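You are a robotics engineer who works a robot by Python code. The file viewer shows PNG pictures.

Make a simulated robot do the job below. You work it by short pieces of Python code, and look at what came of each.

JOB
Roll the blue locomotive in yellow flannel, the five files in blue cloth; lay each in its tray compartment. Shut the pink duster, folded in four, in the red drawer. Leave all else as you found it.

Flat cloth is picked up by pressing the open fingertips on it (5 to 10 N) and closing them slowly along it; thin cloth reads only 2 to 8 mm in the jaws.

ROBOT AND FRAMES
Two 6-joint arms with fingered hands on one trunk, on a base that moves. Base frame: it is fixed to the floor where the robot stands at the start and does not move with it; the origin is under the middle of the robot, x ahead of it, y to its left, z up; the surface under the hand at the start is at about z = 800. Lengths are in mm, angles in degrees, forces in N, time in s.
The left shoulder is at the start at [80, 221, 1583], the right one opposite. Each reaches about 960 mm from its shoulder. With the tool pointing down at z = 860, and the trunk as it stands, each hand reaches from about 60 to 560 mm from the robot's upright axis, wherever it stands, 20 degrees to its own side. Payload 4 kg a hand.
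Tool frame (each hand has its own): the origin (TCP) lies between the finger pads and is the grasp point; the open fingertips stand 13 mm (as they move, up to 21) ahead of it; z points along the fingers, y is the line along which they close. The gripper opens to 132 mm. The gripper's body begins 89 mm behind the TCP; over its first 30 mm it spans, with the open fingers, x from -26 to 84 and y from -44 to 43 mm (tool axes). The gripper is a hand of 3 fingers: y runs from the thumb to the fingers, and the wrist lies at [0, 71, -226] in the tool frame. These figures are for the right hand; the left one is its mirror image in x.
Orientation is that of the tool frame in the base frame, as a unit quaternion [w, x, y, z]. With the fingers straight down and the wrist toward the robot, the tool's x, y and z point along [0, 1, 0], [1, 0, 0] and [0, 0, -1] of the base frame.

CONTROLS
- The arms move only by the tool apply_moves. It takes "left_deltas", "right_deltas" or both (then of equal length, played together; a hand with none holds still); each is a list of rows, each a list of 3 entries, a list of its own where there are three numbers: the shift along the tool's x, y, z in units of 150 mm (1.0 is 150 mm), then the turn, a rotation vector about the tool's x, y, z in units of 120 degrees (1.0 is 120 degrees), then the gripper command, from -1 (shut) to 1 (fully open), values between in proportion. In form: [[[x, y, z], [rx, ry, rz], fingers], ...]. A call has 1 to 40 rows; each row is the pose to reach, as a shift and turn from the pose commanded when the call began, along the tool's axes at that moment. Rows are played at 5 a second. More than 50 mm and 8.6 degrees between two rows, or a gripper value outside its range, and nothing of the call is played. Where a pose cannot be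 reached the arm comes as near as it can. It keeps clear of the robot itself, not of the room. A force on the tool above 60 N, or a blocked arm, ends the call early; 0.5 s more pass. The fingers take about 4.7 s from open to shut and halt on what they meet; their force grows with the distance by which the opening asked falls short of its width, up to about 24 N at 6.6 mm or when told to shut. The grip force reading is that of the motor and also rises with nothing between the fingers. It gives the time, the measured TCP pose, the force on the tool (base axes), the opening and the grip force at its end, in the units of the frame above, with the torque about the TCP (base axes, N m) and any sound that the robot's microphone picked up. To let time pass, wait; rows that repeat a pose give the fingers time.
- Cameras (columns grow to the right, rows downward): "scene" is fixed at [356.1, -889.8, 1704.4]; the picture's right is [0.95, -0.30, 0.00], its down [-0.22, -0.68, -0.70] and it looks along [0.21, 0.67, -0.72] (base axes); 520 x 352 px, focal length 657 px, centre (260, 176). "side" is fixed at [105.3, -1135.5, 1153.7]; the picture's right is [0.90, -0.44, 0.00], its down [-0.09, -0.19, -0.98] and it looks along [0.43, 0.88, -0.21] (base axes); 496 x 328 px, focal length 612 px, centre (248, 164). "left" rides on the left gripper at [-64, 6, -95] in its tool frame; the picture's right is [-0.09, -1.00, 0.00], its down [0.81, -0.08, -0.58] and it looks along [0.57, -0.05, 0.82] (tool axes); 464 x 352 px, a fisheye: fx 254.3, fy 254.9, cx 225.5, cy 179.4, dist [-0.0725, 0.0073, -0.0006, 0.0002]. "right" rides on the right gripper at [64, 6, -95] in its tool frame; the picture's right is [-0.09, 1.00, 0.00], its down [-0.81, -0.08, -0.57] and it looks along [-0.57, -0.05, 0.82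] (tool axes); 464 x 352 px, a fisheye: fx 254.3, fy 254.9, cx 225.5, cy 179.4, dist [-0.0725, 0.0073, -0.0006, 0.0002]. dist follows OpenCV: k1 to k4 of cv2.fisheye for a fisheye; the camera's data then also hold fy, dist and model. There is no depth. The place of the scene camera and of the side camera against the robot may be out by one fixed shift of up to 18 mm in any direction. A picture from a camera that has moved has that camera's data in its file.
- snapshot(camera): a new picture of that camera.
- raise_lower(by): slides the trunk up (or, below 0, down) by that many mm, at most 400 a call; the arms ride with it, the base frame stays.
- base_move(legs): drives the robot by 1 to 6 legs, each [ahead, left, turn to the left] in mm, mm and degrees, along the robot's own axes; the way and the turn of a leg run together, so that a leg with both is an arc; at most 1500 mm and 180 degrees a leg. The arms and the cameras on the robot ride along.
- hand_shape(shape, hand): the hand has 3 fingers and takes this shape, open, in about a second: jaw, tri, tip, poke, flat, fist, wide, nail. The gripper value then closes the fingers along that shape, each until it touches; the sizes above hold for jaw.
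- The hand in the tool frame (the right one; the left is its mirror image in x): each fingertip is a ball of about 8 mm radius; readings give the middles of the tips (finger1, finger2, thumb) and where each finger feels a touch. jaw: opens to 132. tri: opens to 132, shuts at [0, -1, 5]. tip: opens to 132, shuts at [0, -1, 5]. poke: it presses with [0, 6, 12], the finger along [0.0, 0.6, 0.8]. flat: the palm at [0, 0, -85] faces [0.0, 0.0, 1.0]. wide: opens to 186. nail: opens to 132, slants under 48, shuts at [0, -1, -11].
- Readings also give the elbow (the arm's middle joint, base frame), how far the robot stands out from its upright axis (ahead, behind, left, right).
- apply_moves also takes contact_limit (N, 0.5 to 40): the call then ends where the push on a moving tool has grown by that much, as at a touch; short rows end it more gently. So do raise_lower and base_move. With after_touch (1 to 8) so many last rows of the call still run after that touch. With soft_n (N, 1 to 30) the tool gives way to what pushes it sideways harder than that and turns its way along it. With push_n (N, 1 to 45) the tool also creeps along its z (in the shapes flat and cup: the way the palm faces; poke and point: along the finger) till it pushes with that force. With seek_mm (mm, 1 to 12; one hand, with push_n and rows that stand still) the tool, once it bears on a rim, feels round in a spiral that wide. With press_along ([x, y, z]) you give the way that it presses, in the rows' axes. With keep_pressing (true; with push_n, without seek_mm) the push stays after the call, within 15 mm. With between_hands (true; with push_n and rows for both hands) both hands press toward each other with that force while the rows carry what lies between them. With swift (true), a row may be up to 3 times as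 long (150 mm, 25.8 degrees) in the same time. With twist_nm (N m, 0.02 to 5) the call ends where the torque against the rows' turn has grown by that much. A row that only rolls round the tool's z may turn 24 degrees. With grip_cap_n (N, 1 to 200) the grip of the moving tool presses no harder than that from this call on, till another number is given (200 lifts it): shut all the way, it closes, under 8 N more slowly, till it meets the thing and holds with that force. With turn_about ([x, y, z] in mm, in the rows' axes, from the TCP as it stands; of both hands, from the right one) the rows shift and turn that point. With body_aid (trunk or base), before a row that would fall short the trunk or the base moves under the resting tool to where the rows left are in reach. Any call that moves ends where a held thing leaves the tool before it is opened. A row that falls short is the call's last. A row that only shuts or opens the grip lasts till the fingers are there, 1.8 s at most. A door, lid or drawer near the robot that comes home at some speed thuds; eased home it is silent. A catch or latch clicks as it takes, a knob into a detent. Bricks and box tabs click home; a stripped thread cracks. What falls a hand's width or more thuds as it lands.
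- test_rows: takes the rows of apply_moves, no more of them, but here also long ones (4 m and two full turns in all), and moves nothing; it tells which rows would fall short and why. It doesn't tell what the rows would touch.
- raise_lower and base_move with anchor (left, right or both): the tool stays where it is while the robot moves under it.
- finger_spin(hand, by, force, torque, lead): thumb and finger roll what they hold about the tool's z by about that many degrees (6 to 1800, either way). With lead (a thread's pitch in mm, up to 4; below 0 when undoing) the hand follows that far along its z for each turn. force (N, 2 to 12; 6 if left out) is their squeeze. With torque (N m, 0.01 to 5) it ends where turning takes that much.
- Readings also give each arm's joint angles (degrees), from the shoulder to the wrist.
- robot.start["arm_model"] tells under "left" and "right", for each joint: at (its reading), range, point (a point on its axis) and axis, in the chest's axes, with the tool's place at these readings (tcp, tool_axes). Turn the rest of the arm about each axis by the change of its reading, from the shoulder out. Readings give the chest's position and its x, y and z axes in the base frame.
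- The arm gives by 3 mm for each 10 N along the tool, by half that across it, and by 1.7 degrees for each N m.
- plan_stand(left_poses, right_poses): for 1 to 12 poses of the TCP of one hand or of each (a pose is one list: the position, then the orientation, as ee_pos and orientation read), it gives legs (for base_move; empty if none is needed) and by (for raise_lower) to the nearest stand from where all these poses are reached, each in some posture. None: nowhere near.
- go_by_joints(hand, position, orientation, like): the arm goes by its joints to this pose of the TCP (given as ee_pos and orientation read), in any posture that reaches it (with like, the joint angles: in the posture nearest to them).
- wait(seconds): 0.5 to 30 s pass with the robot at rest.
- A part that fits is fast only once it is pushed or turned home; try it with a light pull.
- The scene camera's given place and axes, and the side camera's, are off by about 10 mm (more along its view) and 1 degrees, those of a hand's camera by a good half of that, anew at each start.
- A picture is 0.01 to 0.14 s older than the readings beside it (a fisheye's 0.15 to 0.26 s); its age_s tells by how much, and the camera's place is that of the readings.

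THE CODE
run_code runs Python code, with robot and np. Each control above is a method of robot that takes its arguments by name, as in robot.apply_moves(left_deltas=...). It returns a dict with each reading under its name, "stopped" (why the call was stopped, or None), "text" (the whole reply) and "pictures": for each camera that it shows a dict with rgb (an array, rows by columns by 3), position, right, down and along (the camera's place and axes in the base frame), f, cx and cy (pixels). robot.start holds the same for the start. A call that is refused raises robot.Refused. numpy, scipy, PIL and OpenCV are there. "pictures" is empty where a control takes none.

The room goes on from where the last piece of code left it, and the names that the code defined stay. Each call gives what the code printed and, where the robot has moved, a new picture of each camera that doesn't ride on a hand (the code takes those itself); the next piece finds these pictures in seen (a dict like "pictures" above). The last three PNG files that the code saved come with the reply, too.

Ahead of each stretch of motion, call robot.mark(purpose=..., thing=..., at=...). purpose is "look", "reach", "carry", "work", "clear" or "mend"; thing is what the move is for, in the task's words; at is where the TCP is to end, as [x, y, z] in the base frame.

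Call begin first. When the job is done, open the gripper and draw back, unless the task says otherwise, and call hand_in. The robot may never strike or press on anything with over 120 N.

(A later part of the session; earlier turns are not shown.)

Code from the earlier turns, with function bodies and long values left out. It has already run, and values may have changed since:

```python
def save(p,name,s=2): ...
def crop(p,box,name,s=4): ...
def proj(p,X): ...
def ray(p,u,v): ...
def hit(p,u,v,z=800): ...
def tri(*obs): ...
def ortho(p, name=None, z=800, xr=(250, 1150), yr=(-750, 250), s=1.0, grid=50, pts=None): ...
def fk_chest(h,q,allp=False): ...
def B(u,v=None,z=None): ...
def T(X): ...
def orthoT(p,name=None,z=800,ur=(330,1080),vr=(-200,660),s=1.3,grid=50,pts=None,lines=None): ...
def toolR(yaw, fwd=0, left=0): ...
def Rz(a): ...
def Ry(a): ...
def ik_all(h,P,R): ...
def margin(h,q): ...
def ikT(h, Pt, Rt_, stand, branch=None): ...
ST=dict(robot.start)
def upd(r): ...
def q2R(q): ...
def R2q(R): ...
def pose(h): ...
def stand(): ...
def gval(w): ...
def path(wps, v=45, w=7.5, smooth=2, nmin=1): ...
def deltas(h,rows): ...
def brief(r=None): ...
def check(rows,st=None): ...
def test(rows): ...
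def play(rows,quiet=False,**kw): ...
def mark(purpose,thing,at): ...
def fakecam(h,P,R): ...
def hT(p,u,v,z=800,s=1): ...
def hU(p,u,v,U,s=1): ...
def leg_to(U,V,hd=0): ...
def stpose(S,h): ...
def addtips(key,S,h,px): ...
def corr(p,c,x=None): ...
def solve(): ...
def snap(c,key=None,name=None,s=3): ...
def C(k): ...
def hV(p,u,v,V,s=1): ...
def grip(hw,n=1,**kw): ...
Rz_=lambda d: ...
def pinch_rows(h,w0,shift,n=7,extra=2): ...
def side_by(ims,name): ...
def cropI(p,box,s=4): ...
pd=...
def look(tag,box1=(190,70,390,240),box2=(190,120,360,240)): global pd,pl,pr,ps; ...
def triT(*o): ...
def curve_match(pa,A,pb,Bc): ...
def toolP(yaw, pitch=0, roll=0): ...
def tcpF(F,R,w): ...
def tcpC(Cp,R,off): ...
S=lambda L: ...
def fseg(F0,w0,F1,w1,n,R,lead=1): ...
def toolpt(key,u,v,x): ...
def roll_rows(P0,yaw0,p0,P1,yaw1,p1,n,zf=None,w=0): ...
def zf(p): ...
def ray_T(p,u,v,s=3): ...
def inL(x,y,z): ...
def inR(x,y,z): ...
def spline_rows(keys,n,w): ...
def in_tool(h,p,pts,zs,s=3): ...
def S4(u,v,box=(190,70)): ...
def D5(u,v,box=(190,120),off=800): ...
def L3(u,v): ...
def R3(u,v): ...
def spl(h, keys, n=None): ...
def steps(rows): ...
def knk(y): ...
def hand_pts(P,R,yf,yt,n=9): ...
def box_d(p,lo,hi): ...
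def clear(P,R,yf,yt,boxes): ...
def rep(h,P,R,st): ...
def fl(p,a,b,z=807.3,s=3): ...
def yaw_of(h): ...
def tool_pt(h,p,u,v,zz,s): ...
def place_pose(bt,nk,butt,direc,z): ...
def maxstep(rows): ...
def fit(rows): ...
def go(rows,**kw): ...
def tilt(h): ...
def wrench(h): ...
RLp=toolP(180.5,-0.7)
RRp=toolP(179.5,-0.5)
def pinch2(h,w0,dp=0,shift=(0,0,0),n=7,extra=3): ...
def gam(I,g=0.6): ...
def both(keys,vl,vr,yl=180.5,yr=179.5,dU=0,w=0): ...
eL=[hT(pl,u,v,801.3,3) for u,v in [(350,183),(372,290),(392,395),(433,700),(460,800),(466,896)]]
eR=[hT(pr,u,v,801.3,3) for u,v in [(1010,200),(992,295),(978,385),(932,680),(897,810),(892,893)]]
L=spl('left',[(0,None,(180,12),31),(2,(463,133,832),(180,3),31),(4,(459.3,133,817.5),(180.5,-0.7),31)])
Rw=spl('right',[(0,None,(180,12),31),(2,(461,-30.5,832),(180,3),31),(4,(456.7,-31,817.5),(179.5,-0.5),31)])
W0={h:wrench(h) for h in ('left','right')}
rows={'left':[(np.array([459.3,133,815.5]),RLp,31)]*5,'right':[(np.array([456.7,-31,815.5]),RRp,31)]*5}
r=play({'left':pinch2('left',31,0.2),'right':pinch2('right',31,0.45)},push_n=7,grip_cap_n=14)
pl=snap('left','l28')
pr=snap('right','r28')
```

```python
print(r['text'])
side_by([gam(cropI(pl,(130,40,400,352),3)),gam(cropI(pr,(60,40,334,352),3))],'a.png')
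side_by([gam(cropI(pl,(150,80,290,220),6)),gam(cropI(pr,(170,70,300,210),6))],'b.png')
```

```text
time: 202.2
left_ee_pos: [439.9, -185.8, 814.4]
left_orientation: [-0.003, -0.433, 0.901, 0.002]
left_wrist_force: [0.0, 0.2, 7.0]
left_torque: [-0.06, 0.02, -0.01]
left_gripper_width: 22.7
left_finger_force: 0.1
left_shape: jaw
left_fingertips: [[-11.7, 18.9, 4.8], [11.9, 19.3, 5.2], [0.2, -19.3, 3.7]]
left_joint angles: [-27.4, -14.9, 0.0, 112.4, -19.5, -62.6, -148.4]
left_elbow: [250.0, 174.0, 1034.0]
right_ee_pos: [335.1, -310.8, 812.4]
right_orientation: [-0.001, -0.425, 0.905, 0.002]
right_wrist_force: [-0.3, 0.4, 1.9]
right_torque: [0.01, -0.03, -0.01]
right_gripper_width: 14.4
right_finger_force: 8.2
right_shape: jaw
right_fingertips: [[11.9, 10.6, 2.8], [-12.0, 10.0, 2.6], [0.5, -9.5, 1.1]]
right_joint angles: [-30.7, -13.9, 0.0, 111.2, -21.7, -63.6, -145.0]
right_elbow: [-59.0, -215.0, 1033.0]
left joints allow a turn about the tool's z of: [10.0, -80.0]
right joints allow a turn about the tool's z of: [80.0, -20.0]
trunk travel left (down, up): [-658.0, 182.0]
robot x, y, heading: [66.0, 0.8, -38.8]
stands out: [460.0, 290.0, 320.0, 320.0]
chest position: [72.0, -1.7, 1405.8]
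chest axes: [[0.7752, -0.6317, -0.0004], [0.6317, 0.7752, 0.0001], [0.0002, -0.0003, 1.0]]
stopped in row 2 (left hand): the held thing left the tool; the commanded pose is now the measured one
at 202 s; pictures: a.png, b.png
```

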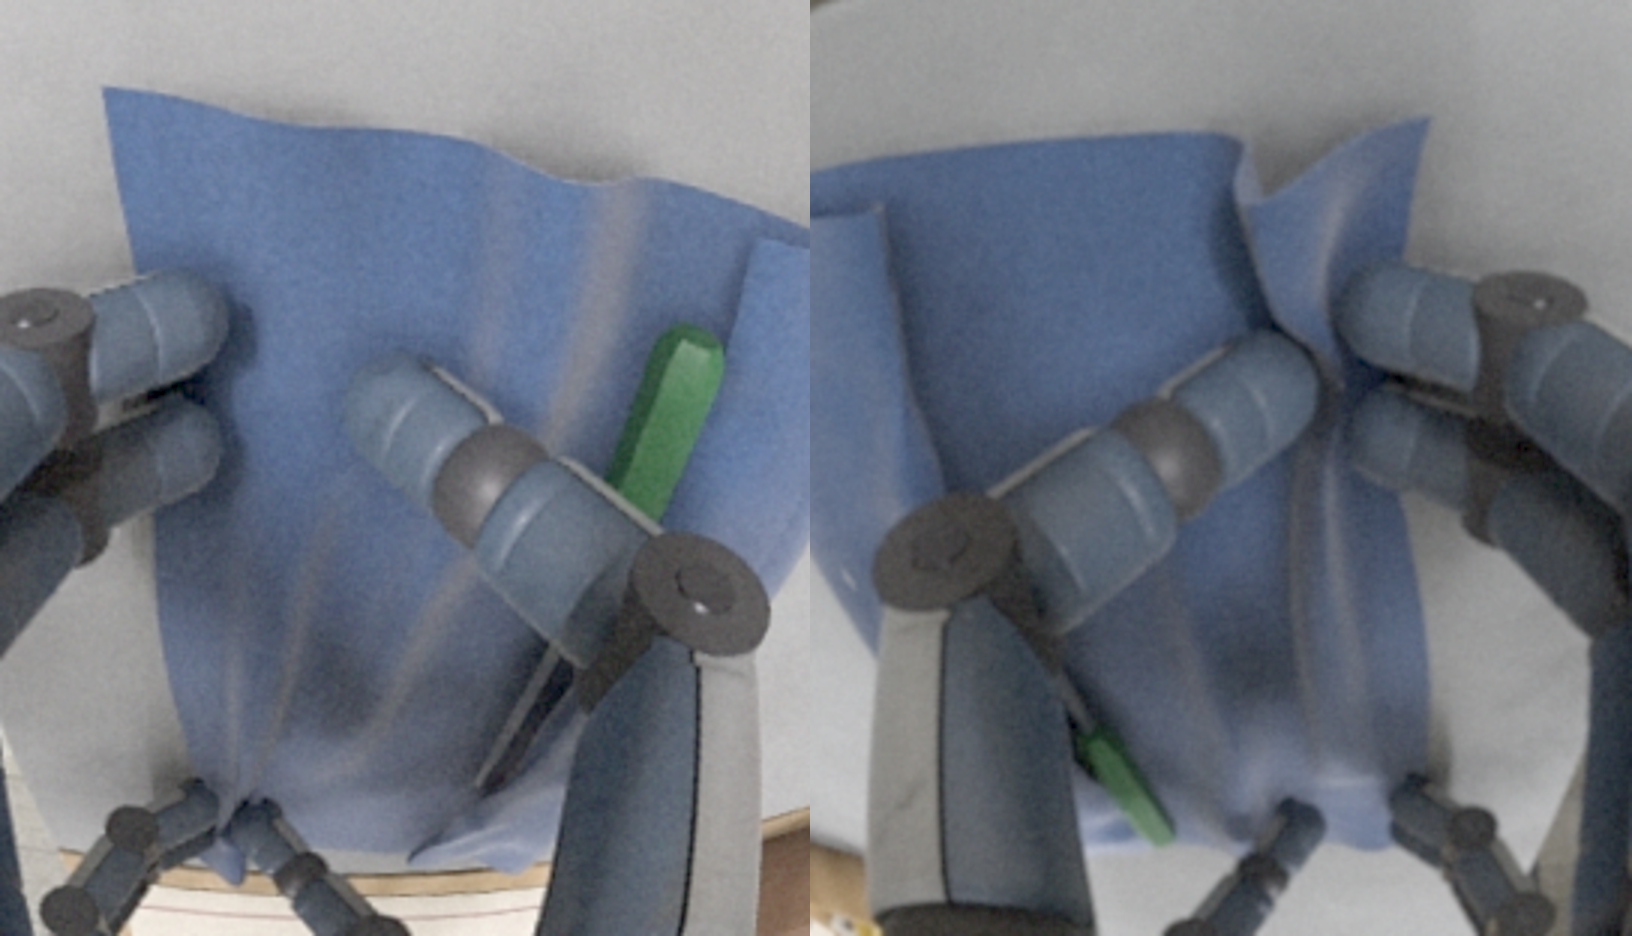

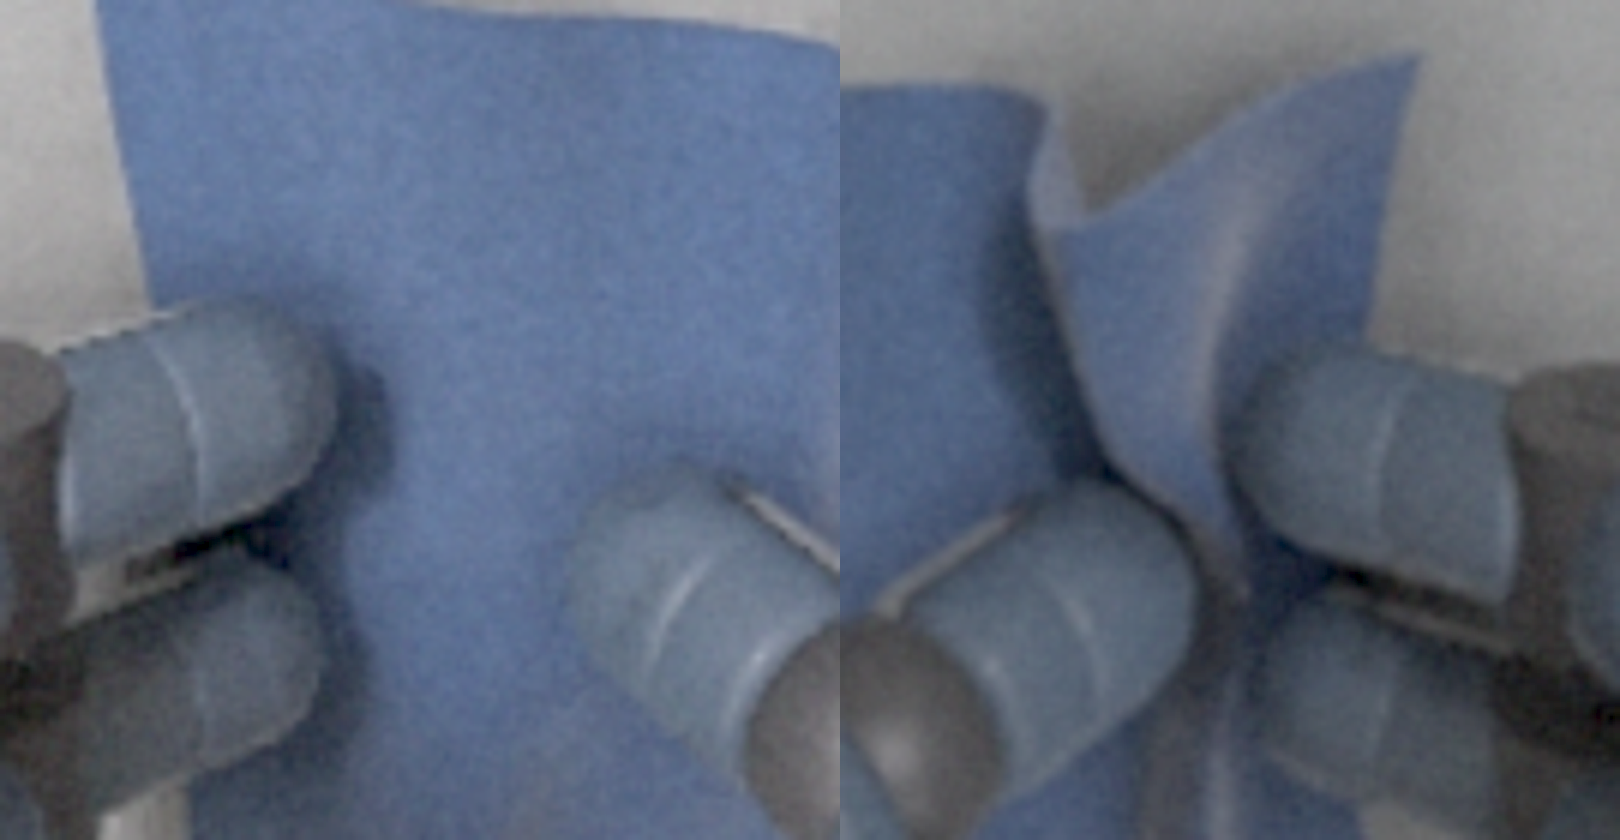

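```python
def LP(u,v): return (130+u/3,40+v/3)
print('edge',[hT(pl,*LP(u,v),801.3).tolist() for u,v in [(104,87),(133,270),(153,520),(165,690)]])
print('green',hT(pl,*LP(690,328),808.3),'(was 533.4,151.5)')
print(tilt('left'),tilt('right'))
```

```text
edge [[429.5, 176.4, 801.3], [434.5, 147.1, 801.3], [437.4, 94.2, 801.3], [438.5, 33.6, 801.3]]
green [525.2 151.8 808.3] (was 533.4,151.5)
[[439.8, 144.0, 809.7], [439.5, 120.4, 809.4], [478.1, 132.3, 810.6]] [[445.3, -42.4, 809.6], [446.1, -18.5, 809.8], [465.5, -31.3, 811.3]]
at 202 s; pictures: none, as the robot has not moved
```

```python
Pl,Rl=pose('left'); Pr,Rr=pose('right')
r=play({'left':[(Pl+[0,0,-1.0],Rl,w) for w in (17,13,0,0,0,0)],'right':[(Pr,Rr,0)]*6},push_n=6,grip_cap_n=14)
for h in ('left','right'): print(h,ST[h+'_fingertips'],ST[h+'_gripper_width'],ST[h+'_finger_force'])
pl=snap('left','l29'); pr=snap('right','r29')
side_by([gam(cropI(pl,(130,40,400,352),3)),gam(cropI(pr,(60,40,334,352),3))],'a.png')
```

```text
t=205.8 stopped=None
 left P[458.5 132.6 815. ] yaw -180 z[-0.01 -0.   -1.  ] F[-0.1  0.   5.1] w 0.0 gf 14.2 q[-27, -15, 0, 112, -19, -63, -148]
 right P[456.1 -29.9 812.5] yaw 179 z[-0. -0. -1.] F[-0.1 -0.5  6.3] w 4.5 gf 13.4 q[-31, -14, 0, 111, -22, -64, -145]
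 stand [5.6800e+01 4.4200e+01 2.0000e-01 1.4058e+03]
 extra {'left_mean force': [-0.48, 0.65, 7.51], 'right_mean force': [-0.17, -0.66, 6.24], "left joints allow a turn about the tool's z of": [10.0, -80.0], "right joints allow a turn about the tool's z of": [80.0, -20.0]}
left [[-11.9, 4.0, 5.0], [12.3, 4.0, 6.3], [0.5, -5.9, 4.1]] 0.0 14.2
right [[11.9, 5.8, 2.9], [-12.0, 5.8, 3.7], [0.0, -4.9, 1.9]] 4.5 13.4
at 206 s; pictures: scene, side, a.png
```

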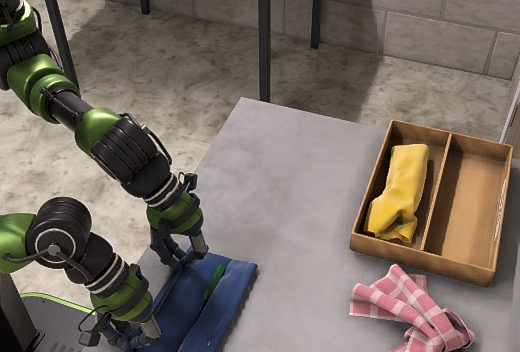

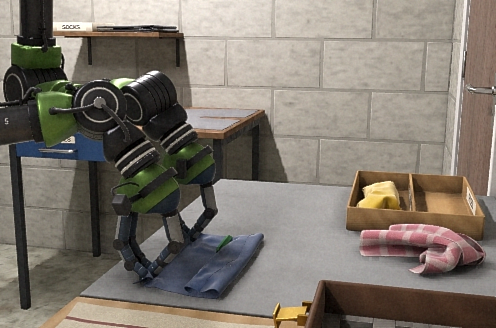

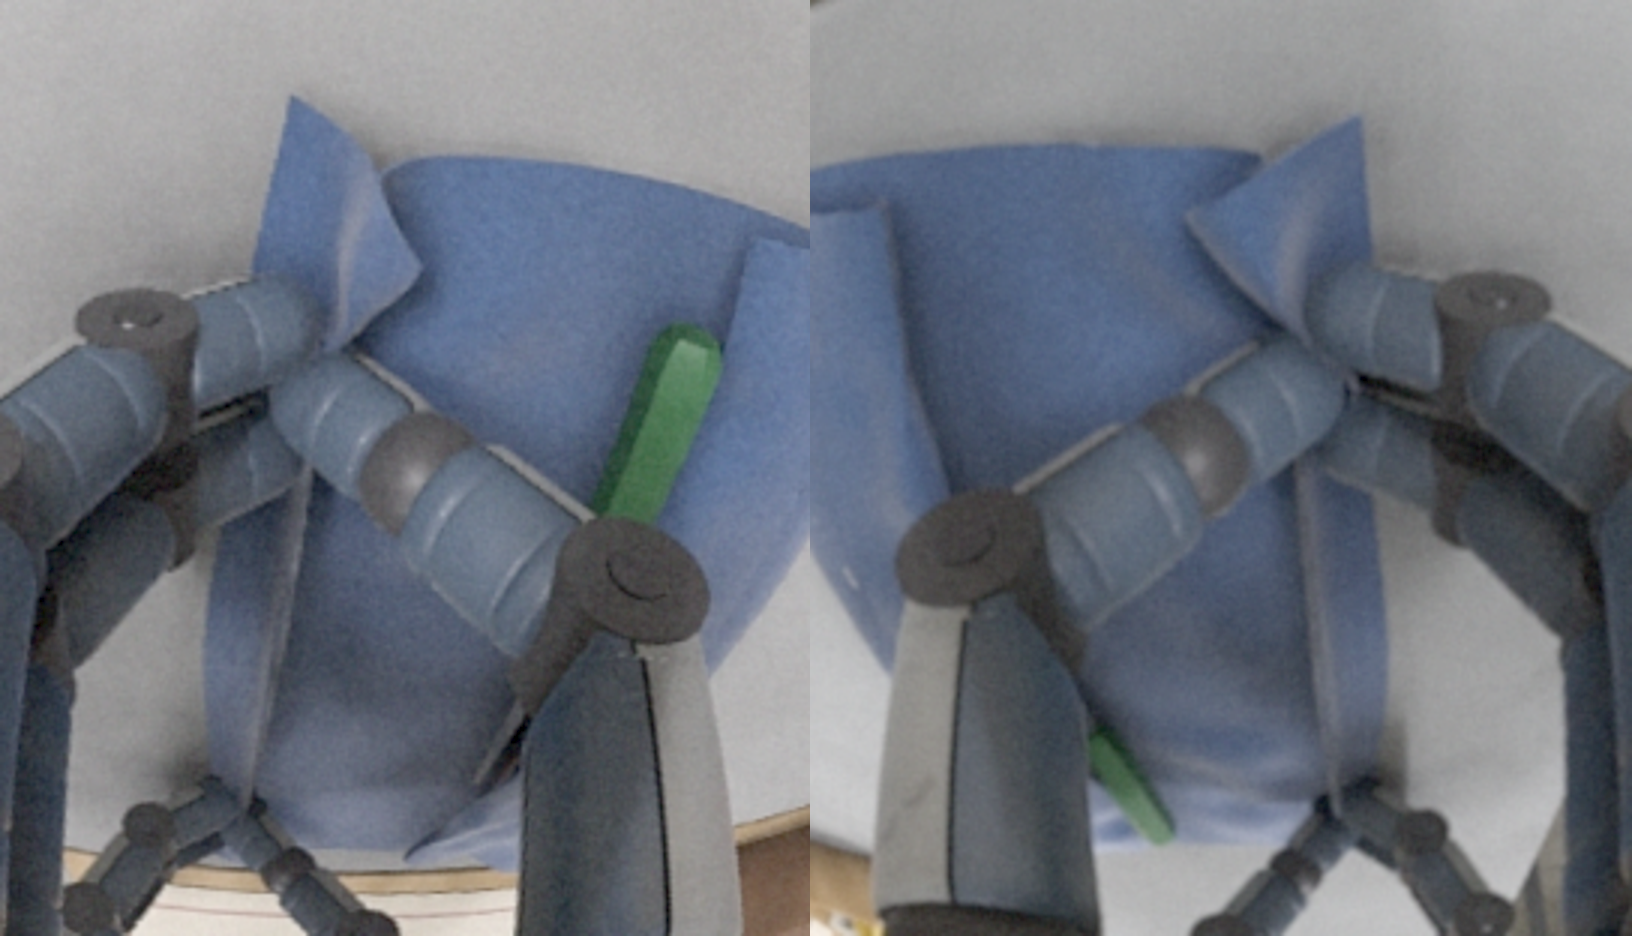

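```python
print('green',hT(pl,*LP(687,328),808.3))
mark('work','roll the near flap of the blue cloth over the files',(595,132,836))
rows=both([(1,459,822,0),(3,468,845,-2),(6,502,868,-8),(9,545,868,-15),(12,580,850,-22),(14,594,838,-25)],131.5,-29,yl=182,yr=178,dU=1)
rows['right']=[(P+[-3,0,-2.0],R,w) for P,R,w in rows['right']]
r=go(rows)
look('s30',(160,220,360,352),(150,200,330,320))
```

```text
green [524.3 151.8 808.3]
left max step 15.1 2.5
right max step 15.1 2.5
left n 14 min margin 9.2 end q [-15, 21, 0, 76, -4, -82, -163]
right n 14 min margin 10.6 end q [-16, 20, 0, 76, -5, -82, -161]
t=209.1 stopped=None
 left P[595.2 131.8 835.1] yaw -178 z[-0.42 -0.01 -0.91] F[-1.   0.2 -0.5] w 0.0 gf 14.3 q[-15, 19, 0, 78, -4, -83, -163]
 right P[591.6 -29.1 833.8] yaw 178 z[-0.43  0.01 -0.9 ] F[-1.1  0.1  0.4] w 4.2 gf 13.7 q[-17, 20, 0, 77, -5, -83, -161]
 stand [6.0600e+01 4.4200e+01 2.0000e-01 1.4057e+03]
 extra {"left joints allow a turn about the tool's z of": [10.0, -90.0], "right joints allow a turn about the tool's z of": [90.0, -10.0]}
at 209 s; pictures: scene, side, b.png, a.png, c.png
```

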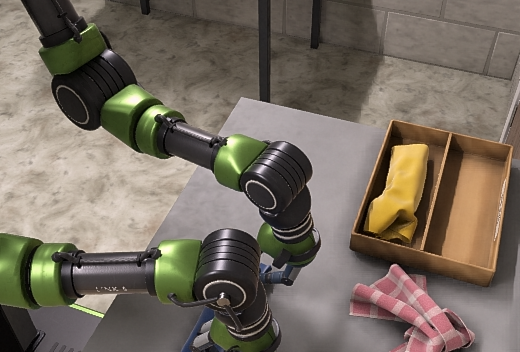

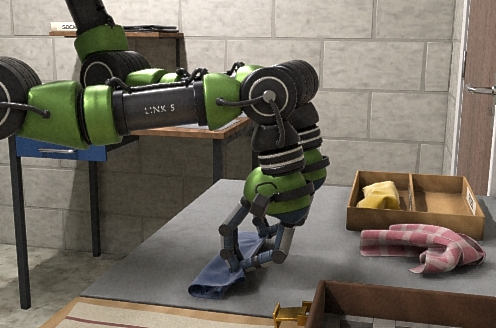

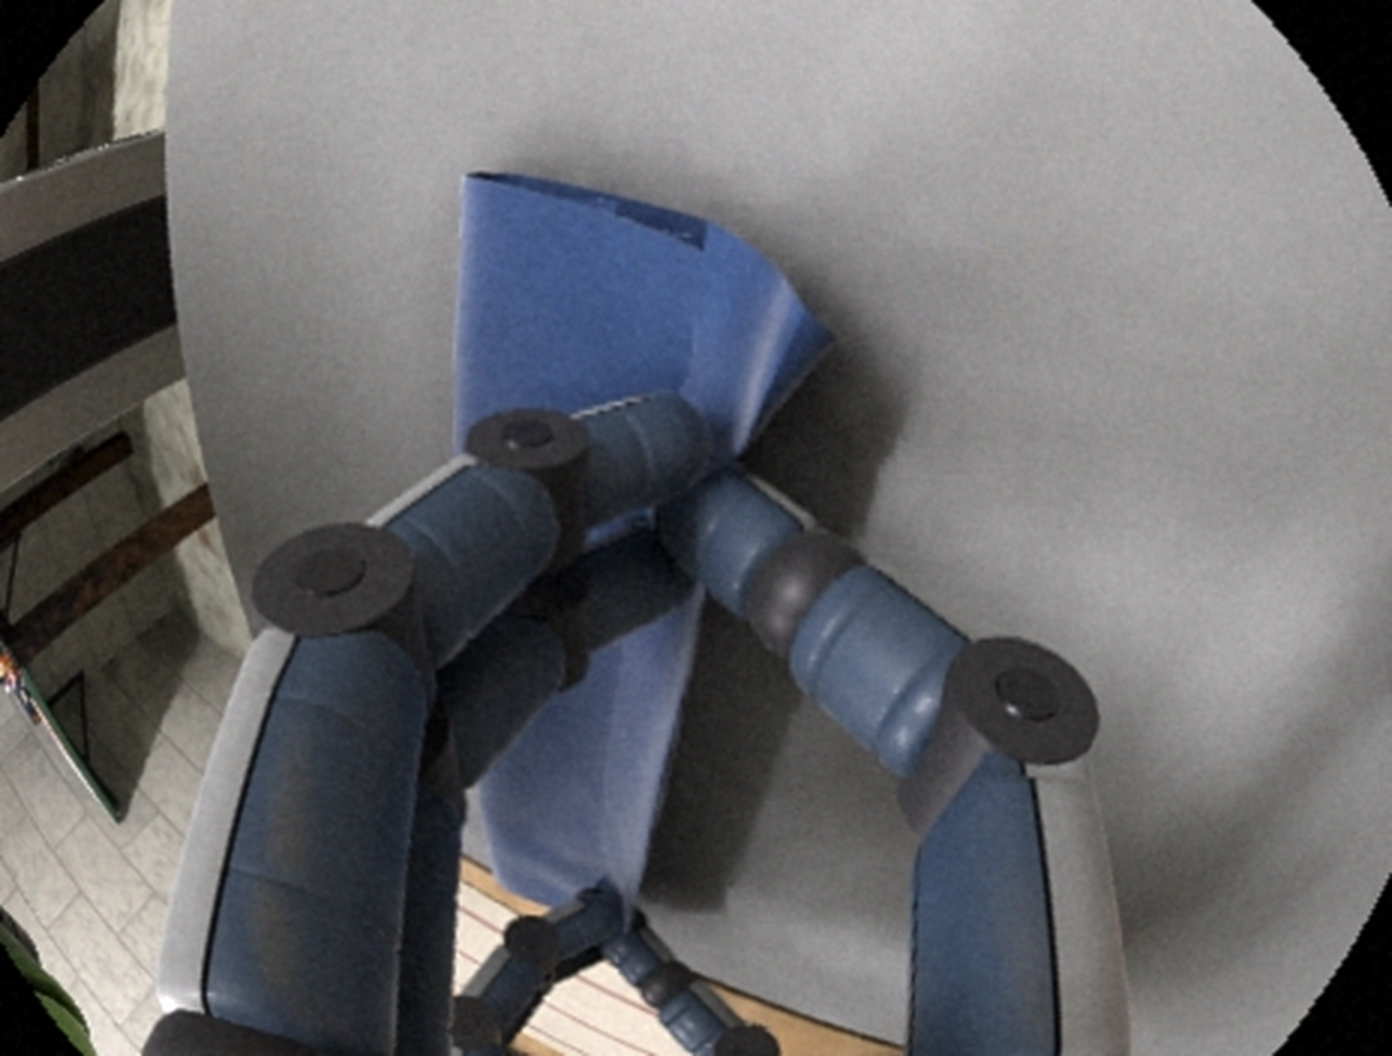

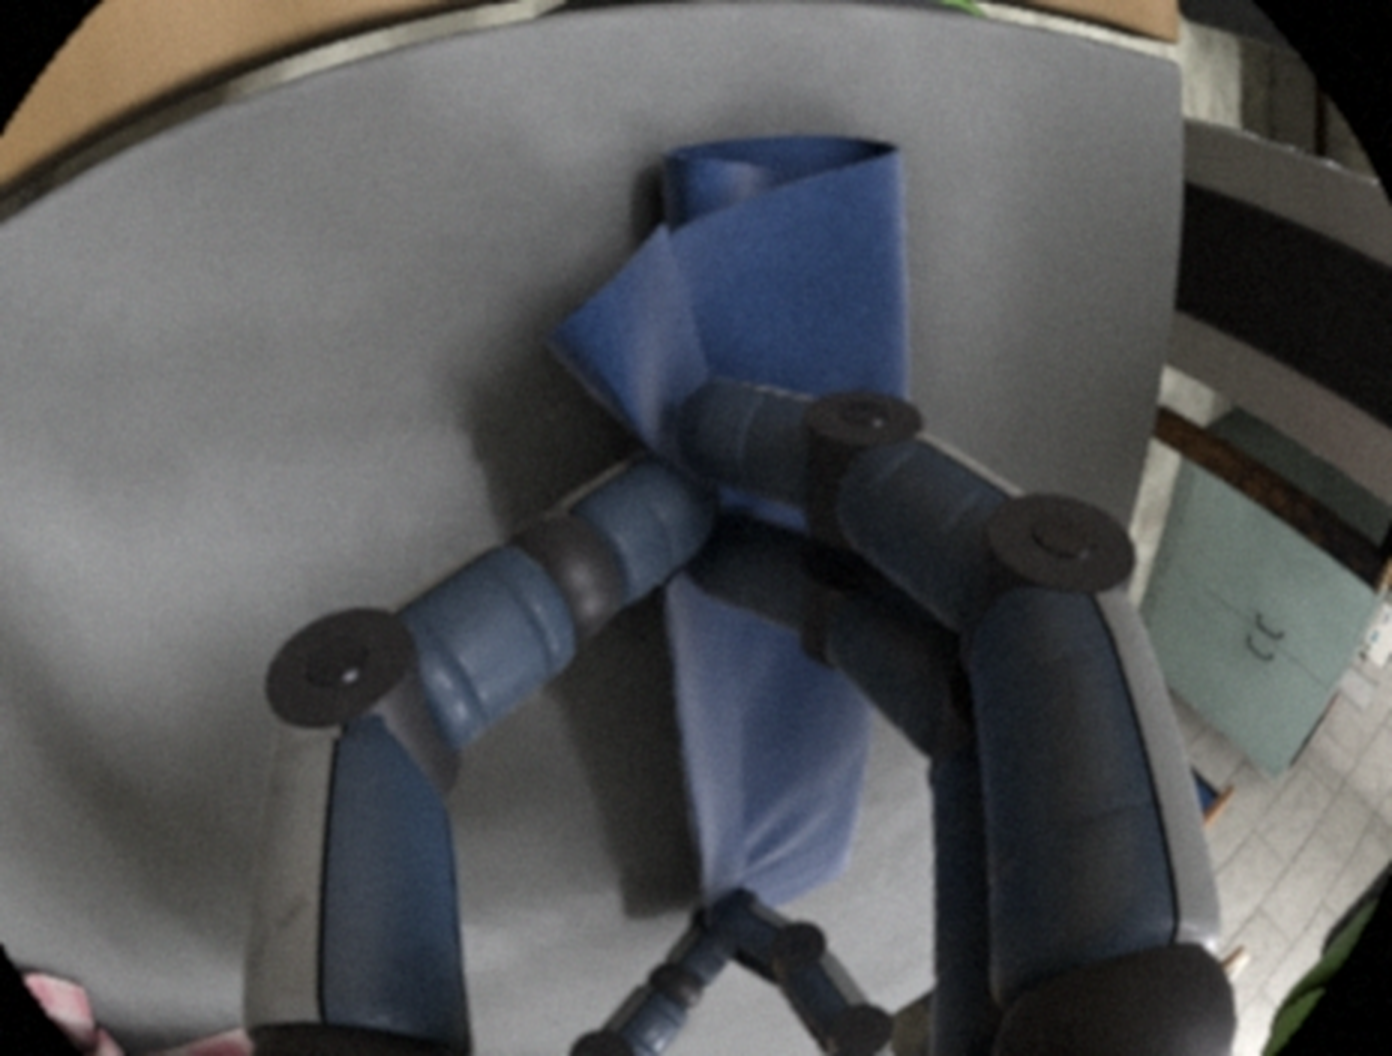

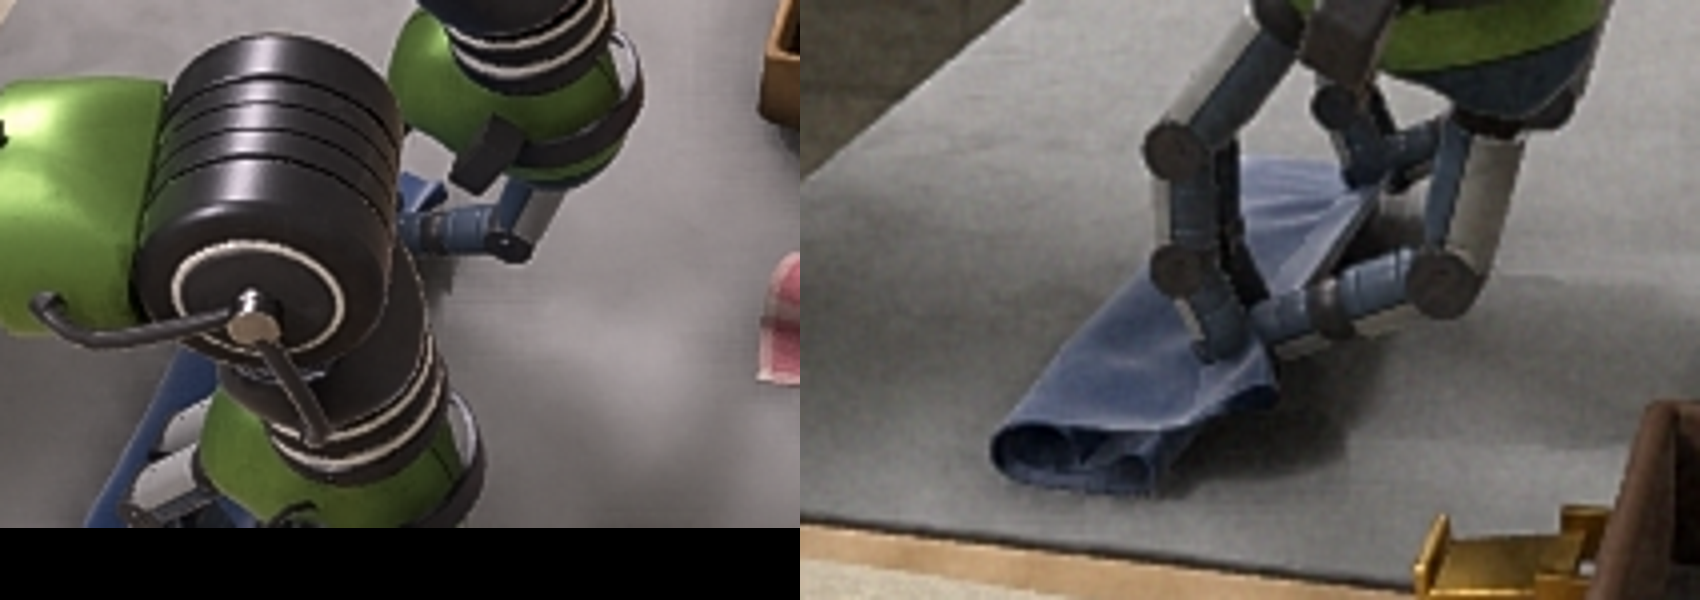

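```python
print('near fold L',hT(pl,466,177,808,3),hT(pl,453,430,810,3),hT(pl,490,860,810,3),'R',hT(pr,898,149,808,3),hT(pr,908,390,810,3),hT(pr,868,730,810,3),hT(pr,845,865,810,3))
print('far fold R',hT(pr,664,158,805,3),hT(pr,664,225,805,3),'L?',hT(pl,705,222,805,3))
print('side',hT(pd,150+(992-800)/5,200+450/5,808),hT(pd,150+(1160-800)/5,200+480/5,805))
side_by([gam(cropI(pl,(140,45,290,130),6)),gam(cropI(pr,(170,35,320,130),6))],'a.png')
gam(cropI(pd,(180,255,260,305),14)).save('b.png')
```

```text
near fold L [533.9 173.  808. ] [532.7 116.9 810. ] [529.8 -72.8 810. ] R [527.1 -75.  808. ] [527.6 -21.7 810. ] [534.   87.9 810. ] [537.3 171.6 810. ]
far fold R [575.9 -78.1 805. ] [577.6 -66.1 805. ] L? [582.9 171.  805. ]
side [528.6 -71.5 808. ] [576.3 -72.7 805. ]
at 209 s; pictures: a.png, b.png
```

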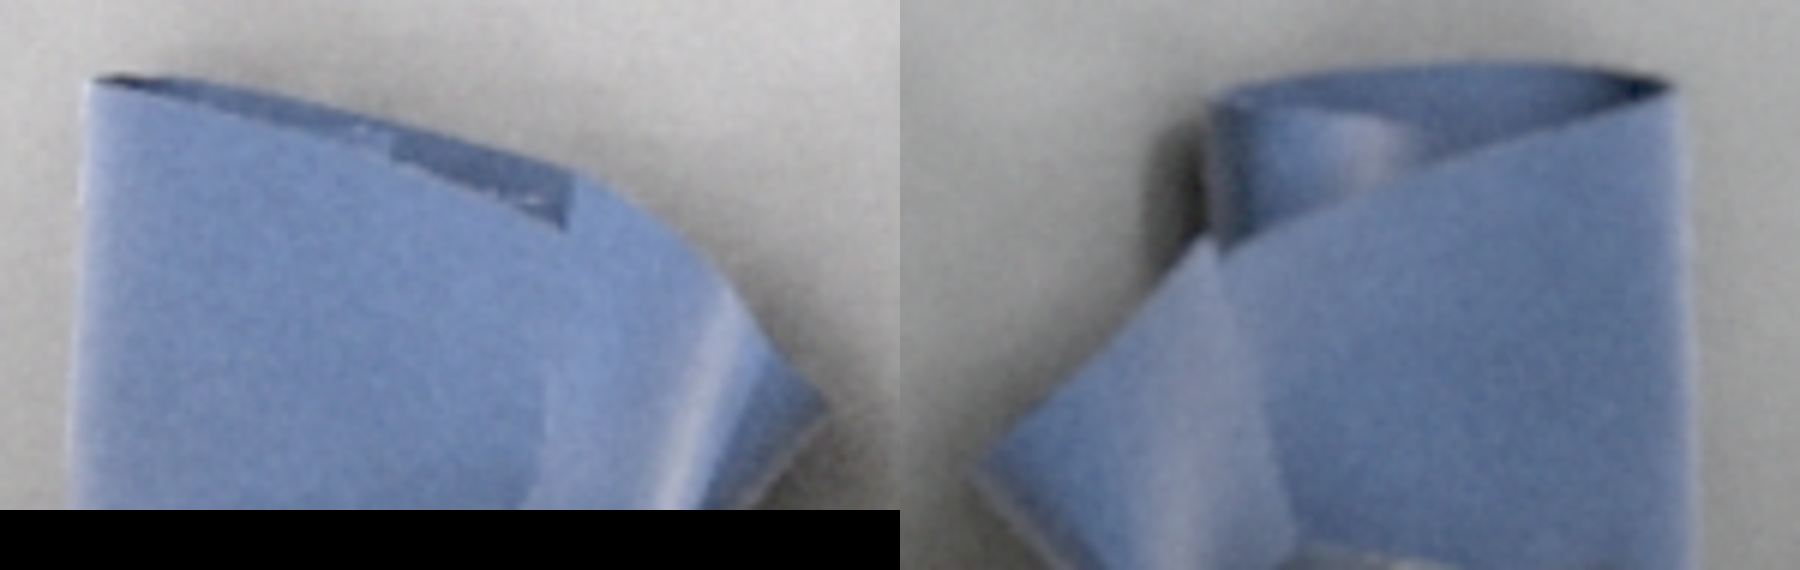

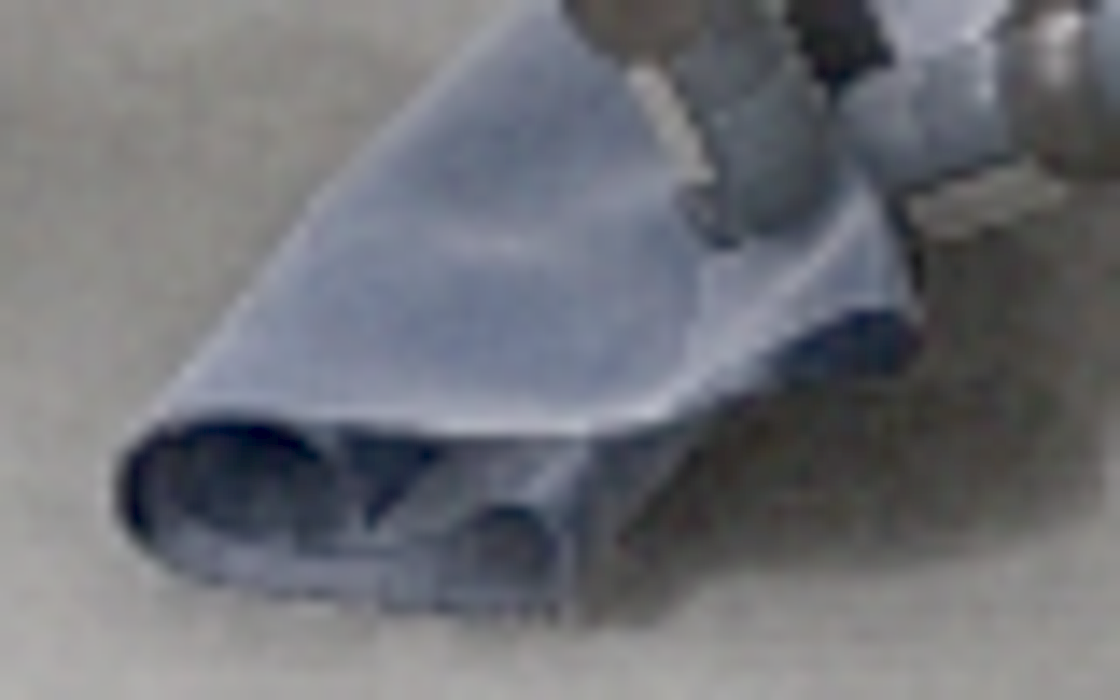

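```python
rows={'left':spl('left',[(0,None,(182,-25),0),(2,(604,131.5,833),(182,-27),0),(5,(614,131.5,830),(182,-30),0)]),
      'right':spl('right',[(0,None,(178,-25),0),(2,(600,-29,831.5),(178,-27),0),(5,(609.5,-29,828),(178,-30),0)])}
r=go(rows)
pl=snap('left','l31'); pr=snap('right','r31'); pd=snap('side','d31')
side_by([gam(cropI(pl,(110,35,330,330),3)),gam(cropI(pr,(150,25,370,320),3))],'a.png')
gam(cropI(pd,(180,235,290,305),10)).save('b.png')
```

```text
left max step 4.8 1.2
right max step 4.6 1.0
left n 5 min margin 8.2 end q [-14, 27, 0, 64, -3, -82, -164]
right n 5 min margin 9.6 end q [-15, 26, 0, 65, -3, -82, -162]
t=211.2 stopped=None
 left P[613.9 131.3 829.4] yaw -178 z[-0.5  -0.02 -0.86] F[-1.1  0.8 -0.9] w 0.0 gf 14.4 q[-14, 26, 0, 66, -3, -83, -164]
 right P[609.5 -29.  827.4] yaw 178 z[-0.5   0.02 -0.87] F[-1.1  0.1  0.6] w 4.2 gf 13.6 q[-16, 26, 0, 66, -3, -82, -162]
 stand [6.0900e+01 4.4200e+01 2.0000e-01 1.4057e+03]
 extra {"left joints allow a turn about the tool's z of": [0.0, -80.0], "right joints allow a turn about the tool's z of": [80.0, -10.0]}
at 211 s; pictures: scene, side, a.png, b.png
```

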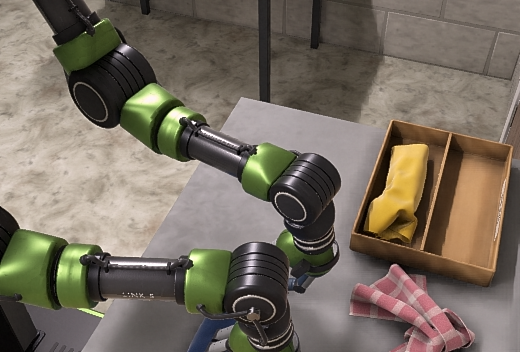

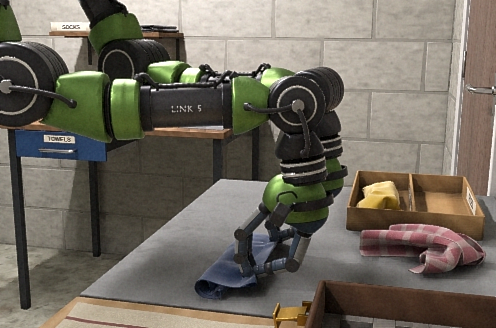

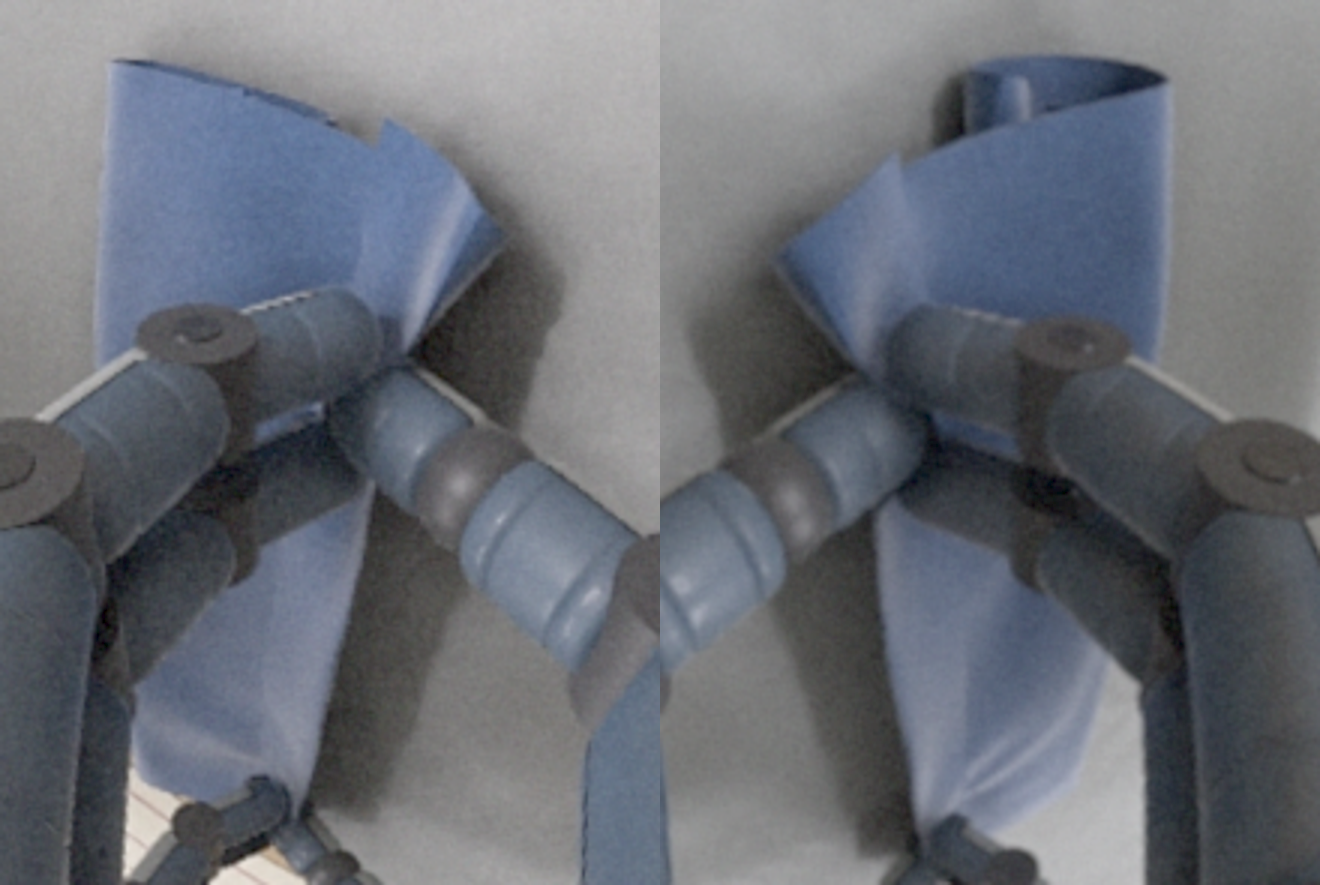

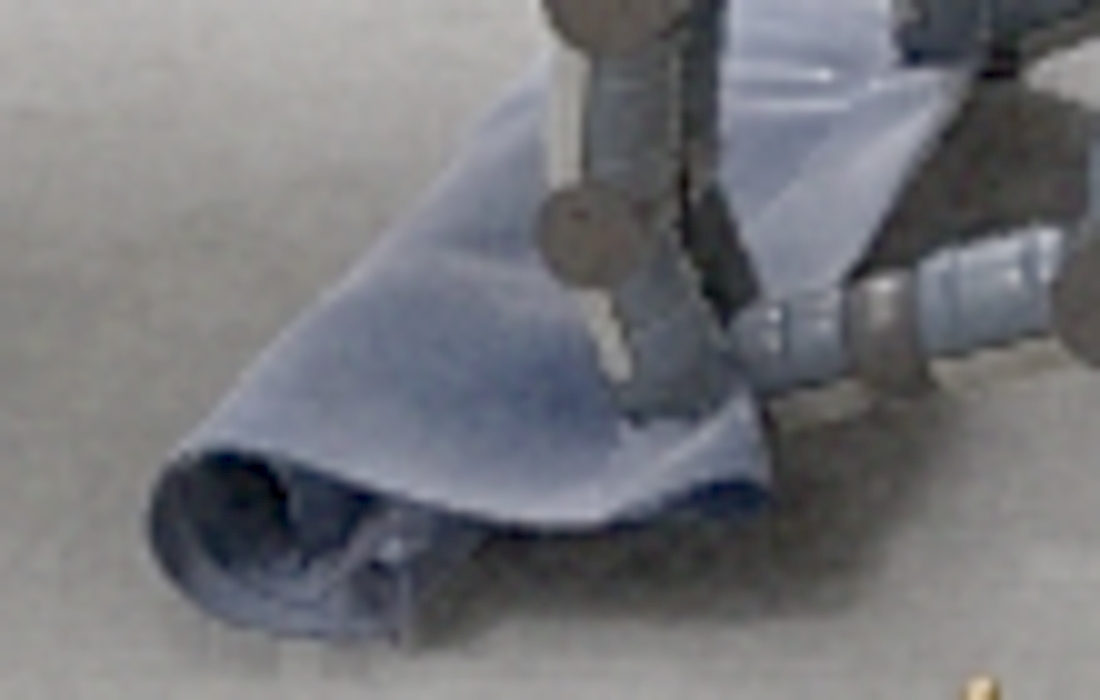

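```python
def LP(u,v): return (110+u/3,35+v/3)
def RP(u,v): return (150+(u-660)/3,25+v/3)
print('near L',[hT(pl,*LP(u,v),812).tolist() for u,v in [(110,65),(102,200),(96,350),(135,740)]])
print('near R',[hT(pr,*RP(u,v),812).tolist() for u,v in [(1170,82),(1168,200),(1162,350),(1100,680),(1080,770)]])
print('far R',hT(pr,*RP(966,75),806),hT(pr,*RP(966,130),806),'far L',hT(pl,*LP(335,122),806))
print('side near/far',hT(pd,180+150/10,235+520/10,812),hT(pd,180+412/10,235+600/10,806))
```

```text
near L [[546.4, 173.5, 812.0], [544.9, 144.5, 812.0], [541.4, 107.0, 812.0], [535.2, -75.4, 812.0]]
near R [[529.3, -72.1, 812.0], [531.0, -45.8, 812.0], [531.7, -9.3, 812.0], [543.8, 104.0, 812.0], [547.2, 159.3, 812.0]]
far R [576.3 -77.1 806. ] [577.6 -67.  806. ] far L [594.1 169.1 806. ]
side near/far [537.1 -68.5 812. ] [575.  -72.1 806. ]
at 211 s; pictures: none, as the robot has not moved
```

```python
mark('clear','blue cloth, near flap',(625,131,840))
L=spl('left',[(0,None,(182,-30),0),(1,(618,131.5,828),(182,-30),0),(2,(620,131.5,828),(182,-30),17),(3,(622,131.5,828.5),(182,-30),17),(4,(628,131.5,831),(182,-29),17),(6,(633,131,850),(181,-20),17),(9,(602,131,860),(178,-6),64),(12,(574,130,848),(176,2),64)])
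Rw=spl('right',[(0,None,(178,-30),0),(1,(611,-29,826.5),(178,-30),0),(2,(613,-29,827),(178,-30),17),(3,(615,-29,828),(178,-30),17),(4,(621,-29,831),(178,-29),17),(6,(626,-28,850),(177,-20),17),(9,(590,-26,860),(176,-6),60),(12,(558,-24,848),(176,2),60)])
r=go({'left':L,'right':Rw})
look('s32',(160,220,360,352),(150,200,330,320))
```

```text
left max step 13.3 5.3
right max step 15.3 5.3
left n 12 min margin 7.9 end q [-20, 0, 0, 102, -12, -62, -162]
right n 12 min margin 9.5 end q [-24, -1, 0, 103, -21, -66, -149]
t=215.0 stopped=None
 left P[573.4 130.4 848.7] yaw 176 z[ 0.03 -0.   -1.  ] F[-0.   0.4 -0.2] w 63.7 gf 0.2 q[-20, 0, 0, 104, -12, -63, -163]
 right P[557.7 -24.  848.7] yaw 176 z[ 0.03  0.   -1.  ] F[0.5 0.2 0.4] w 59.8 gf 0.1 q[-25, 0, 0, 104, -20, -66, -150]
 stand [5.9000e+01 4.4200e+01 2.0000e-01 1.4057e+03]
 extra {"left joints allow a turn about the tool's z of": [0.0, -90.0], "right joints allow a turn about the tool's z of": [80.0, -10.0]}
at 215 s; pictures: scene, side, b.png, a.png, c.png
```

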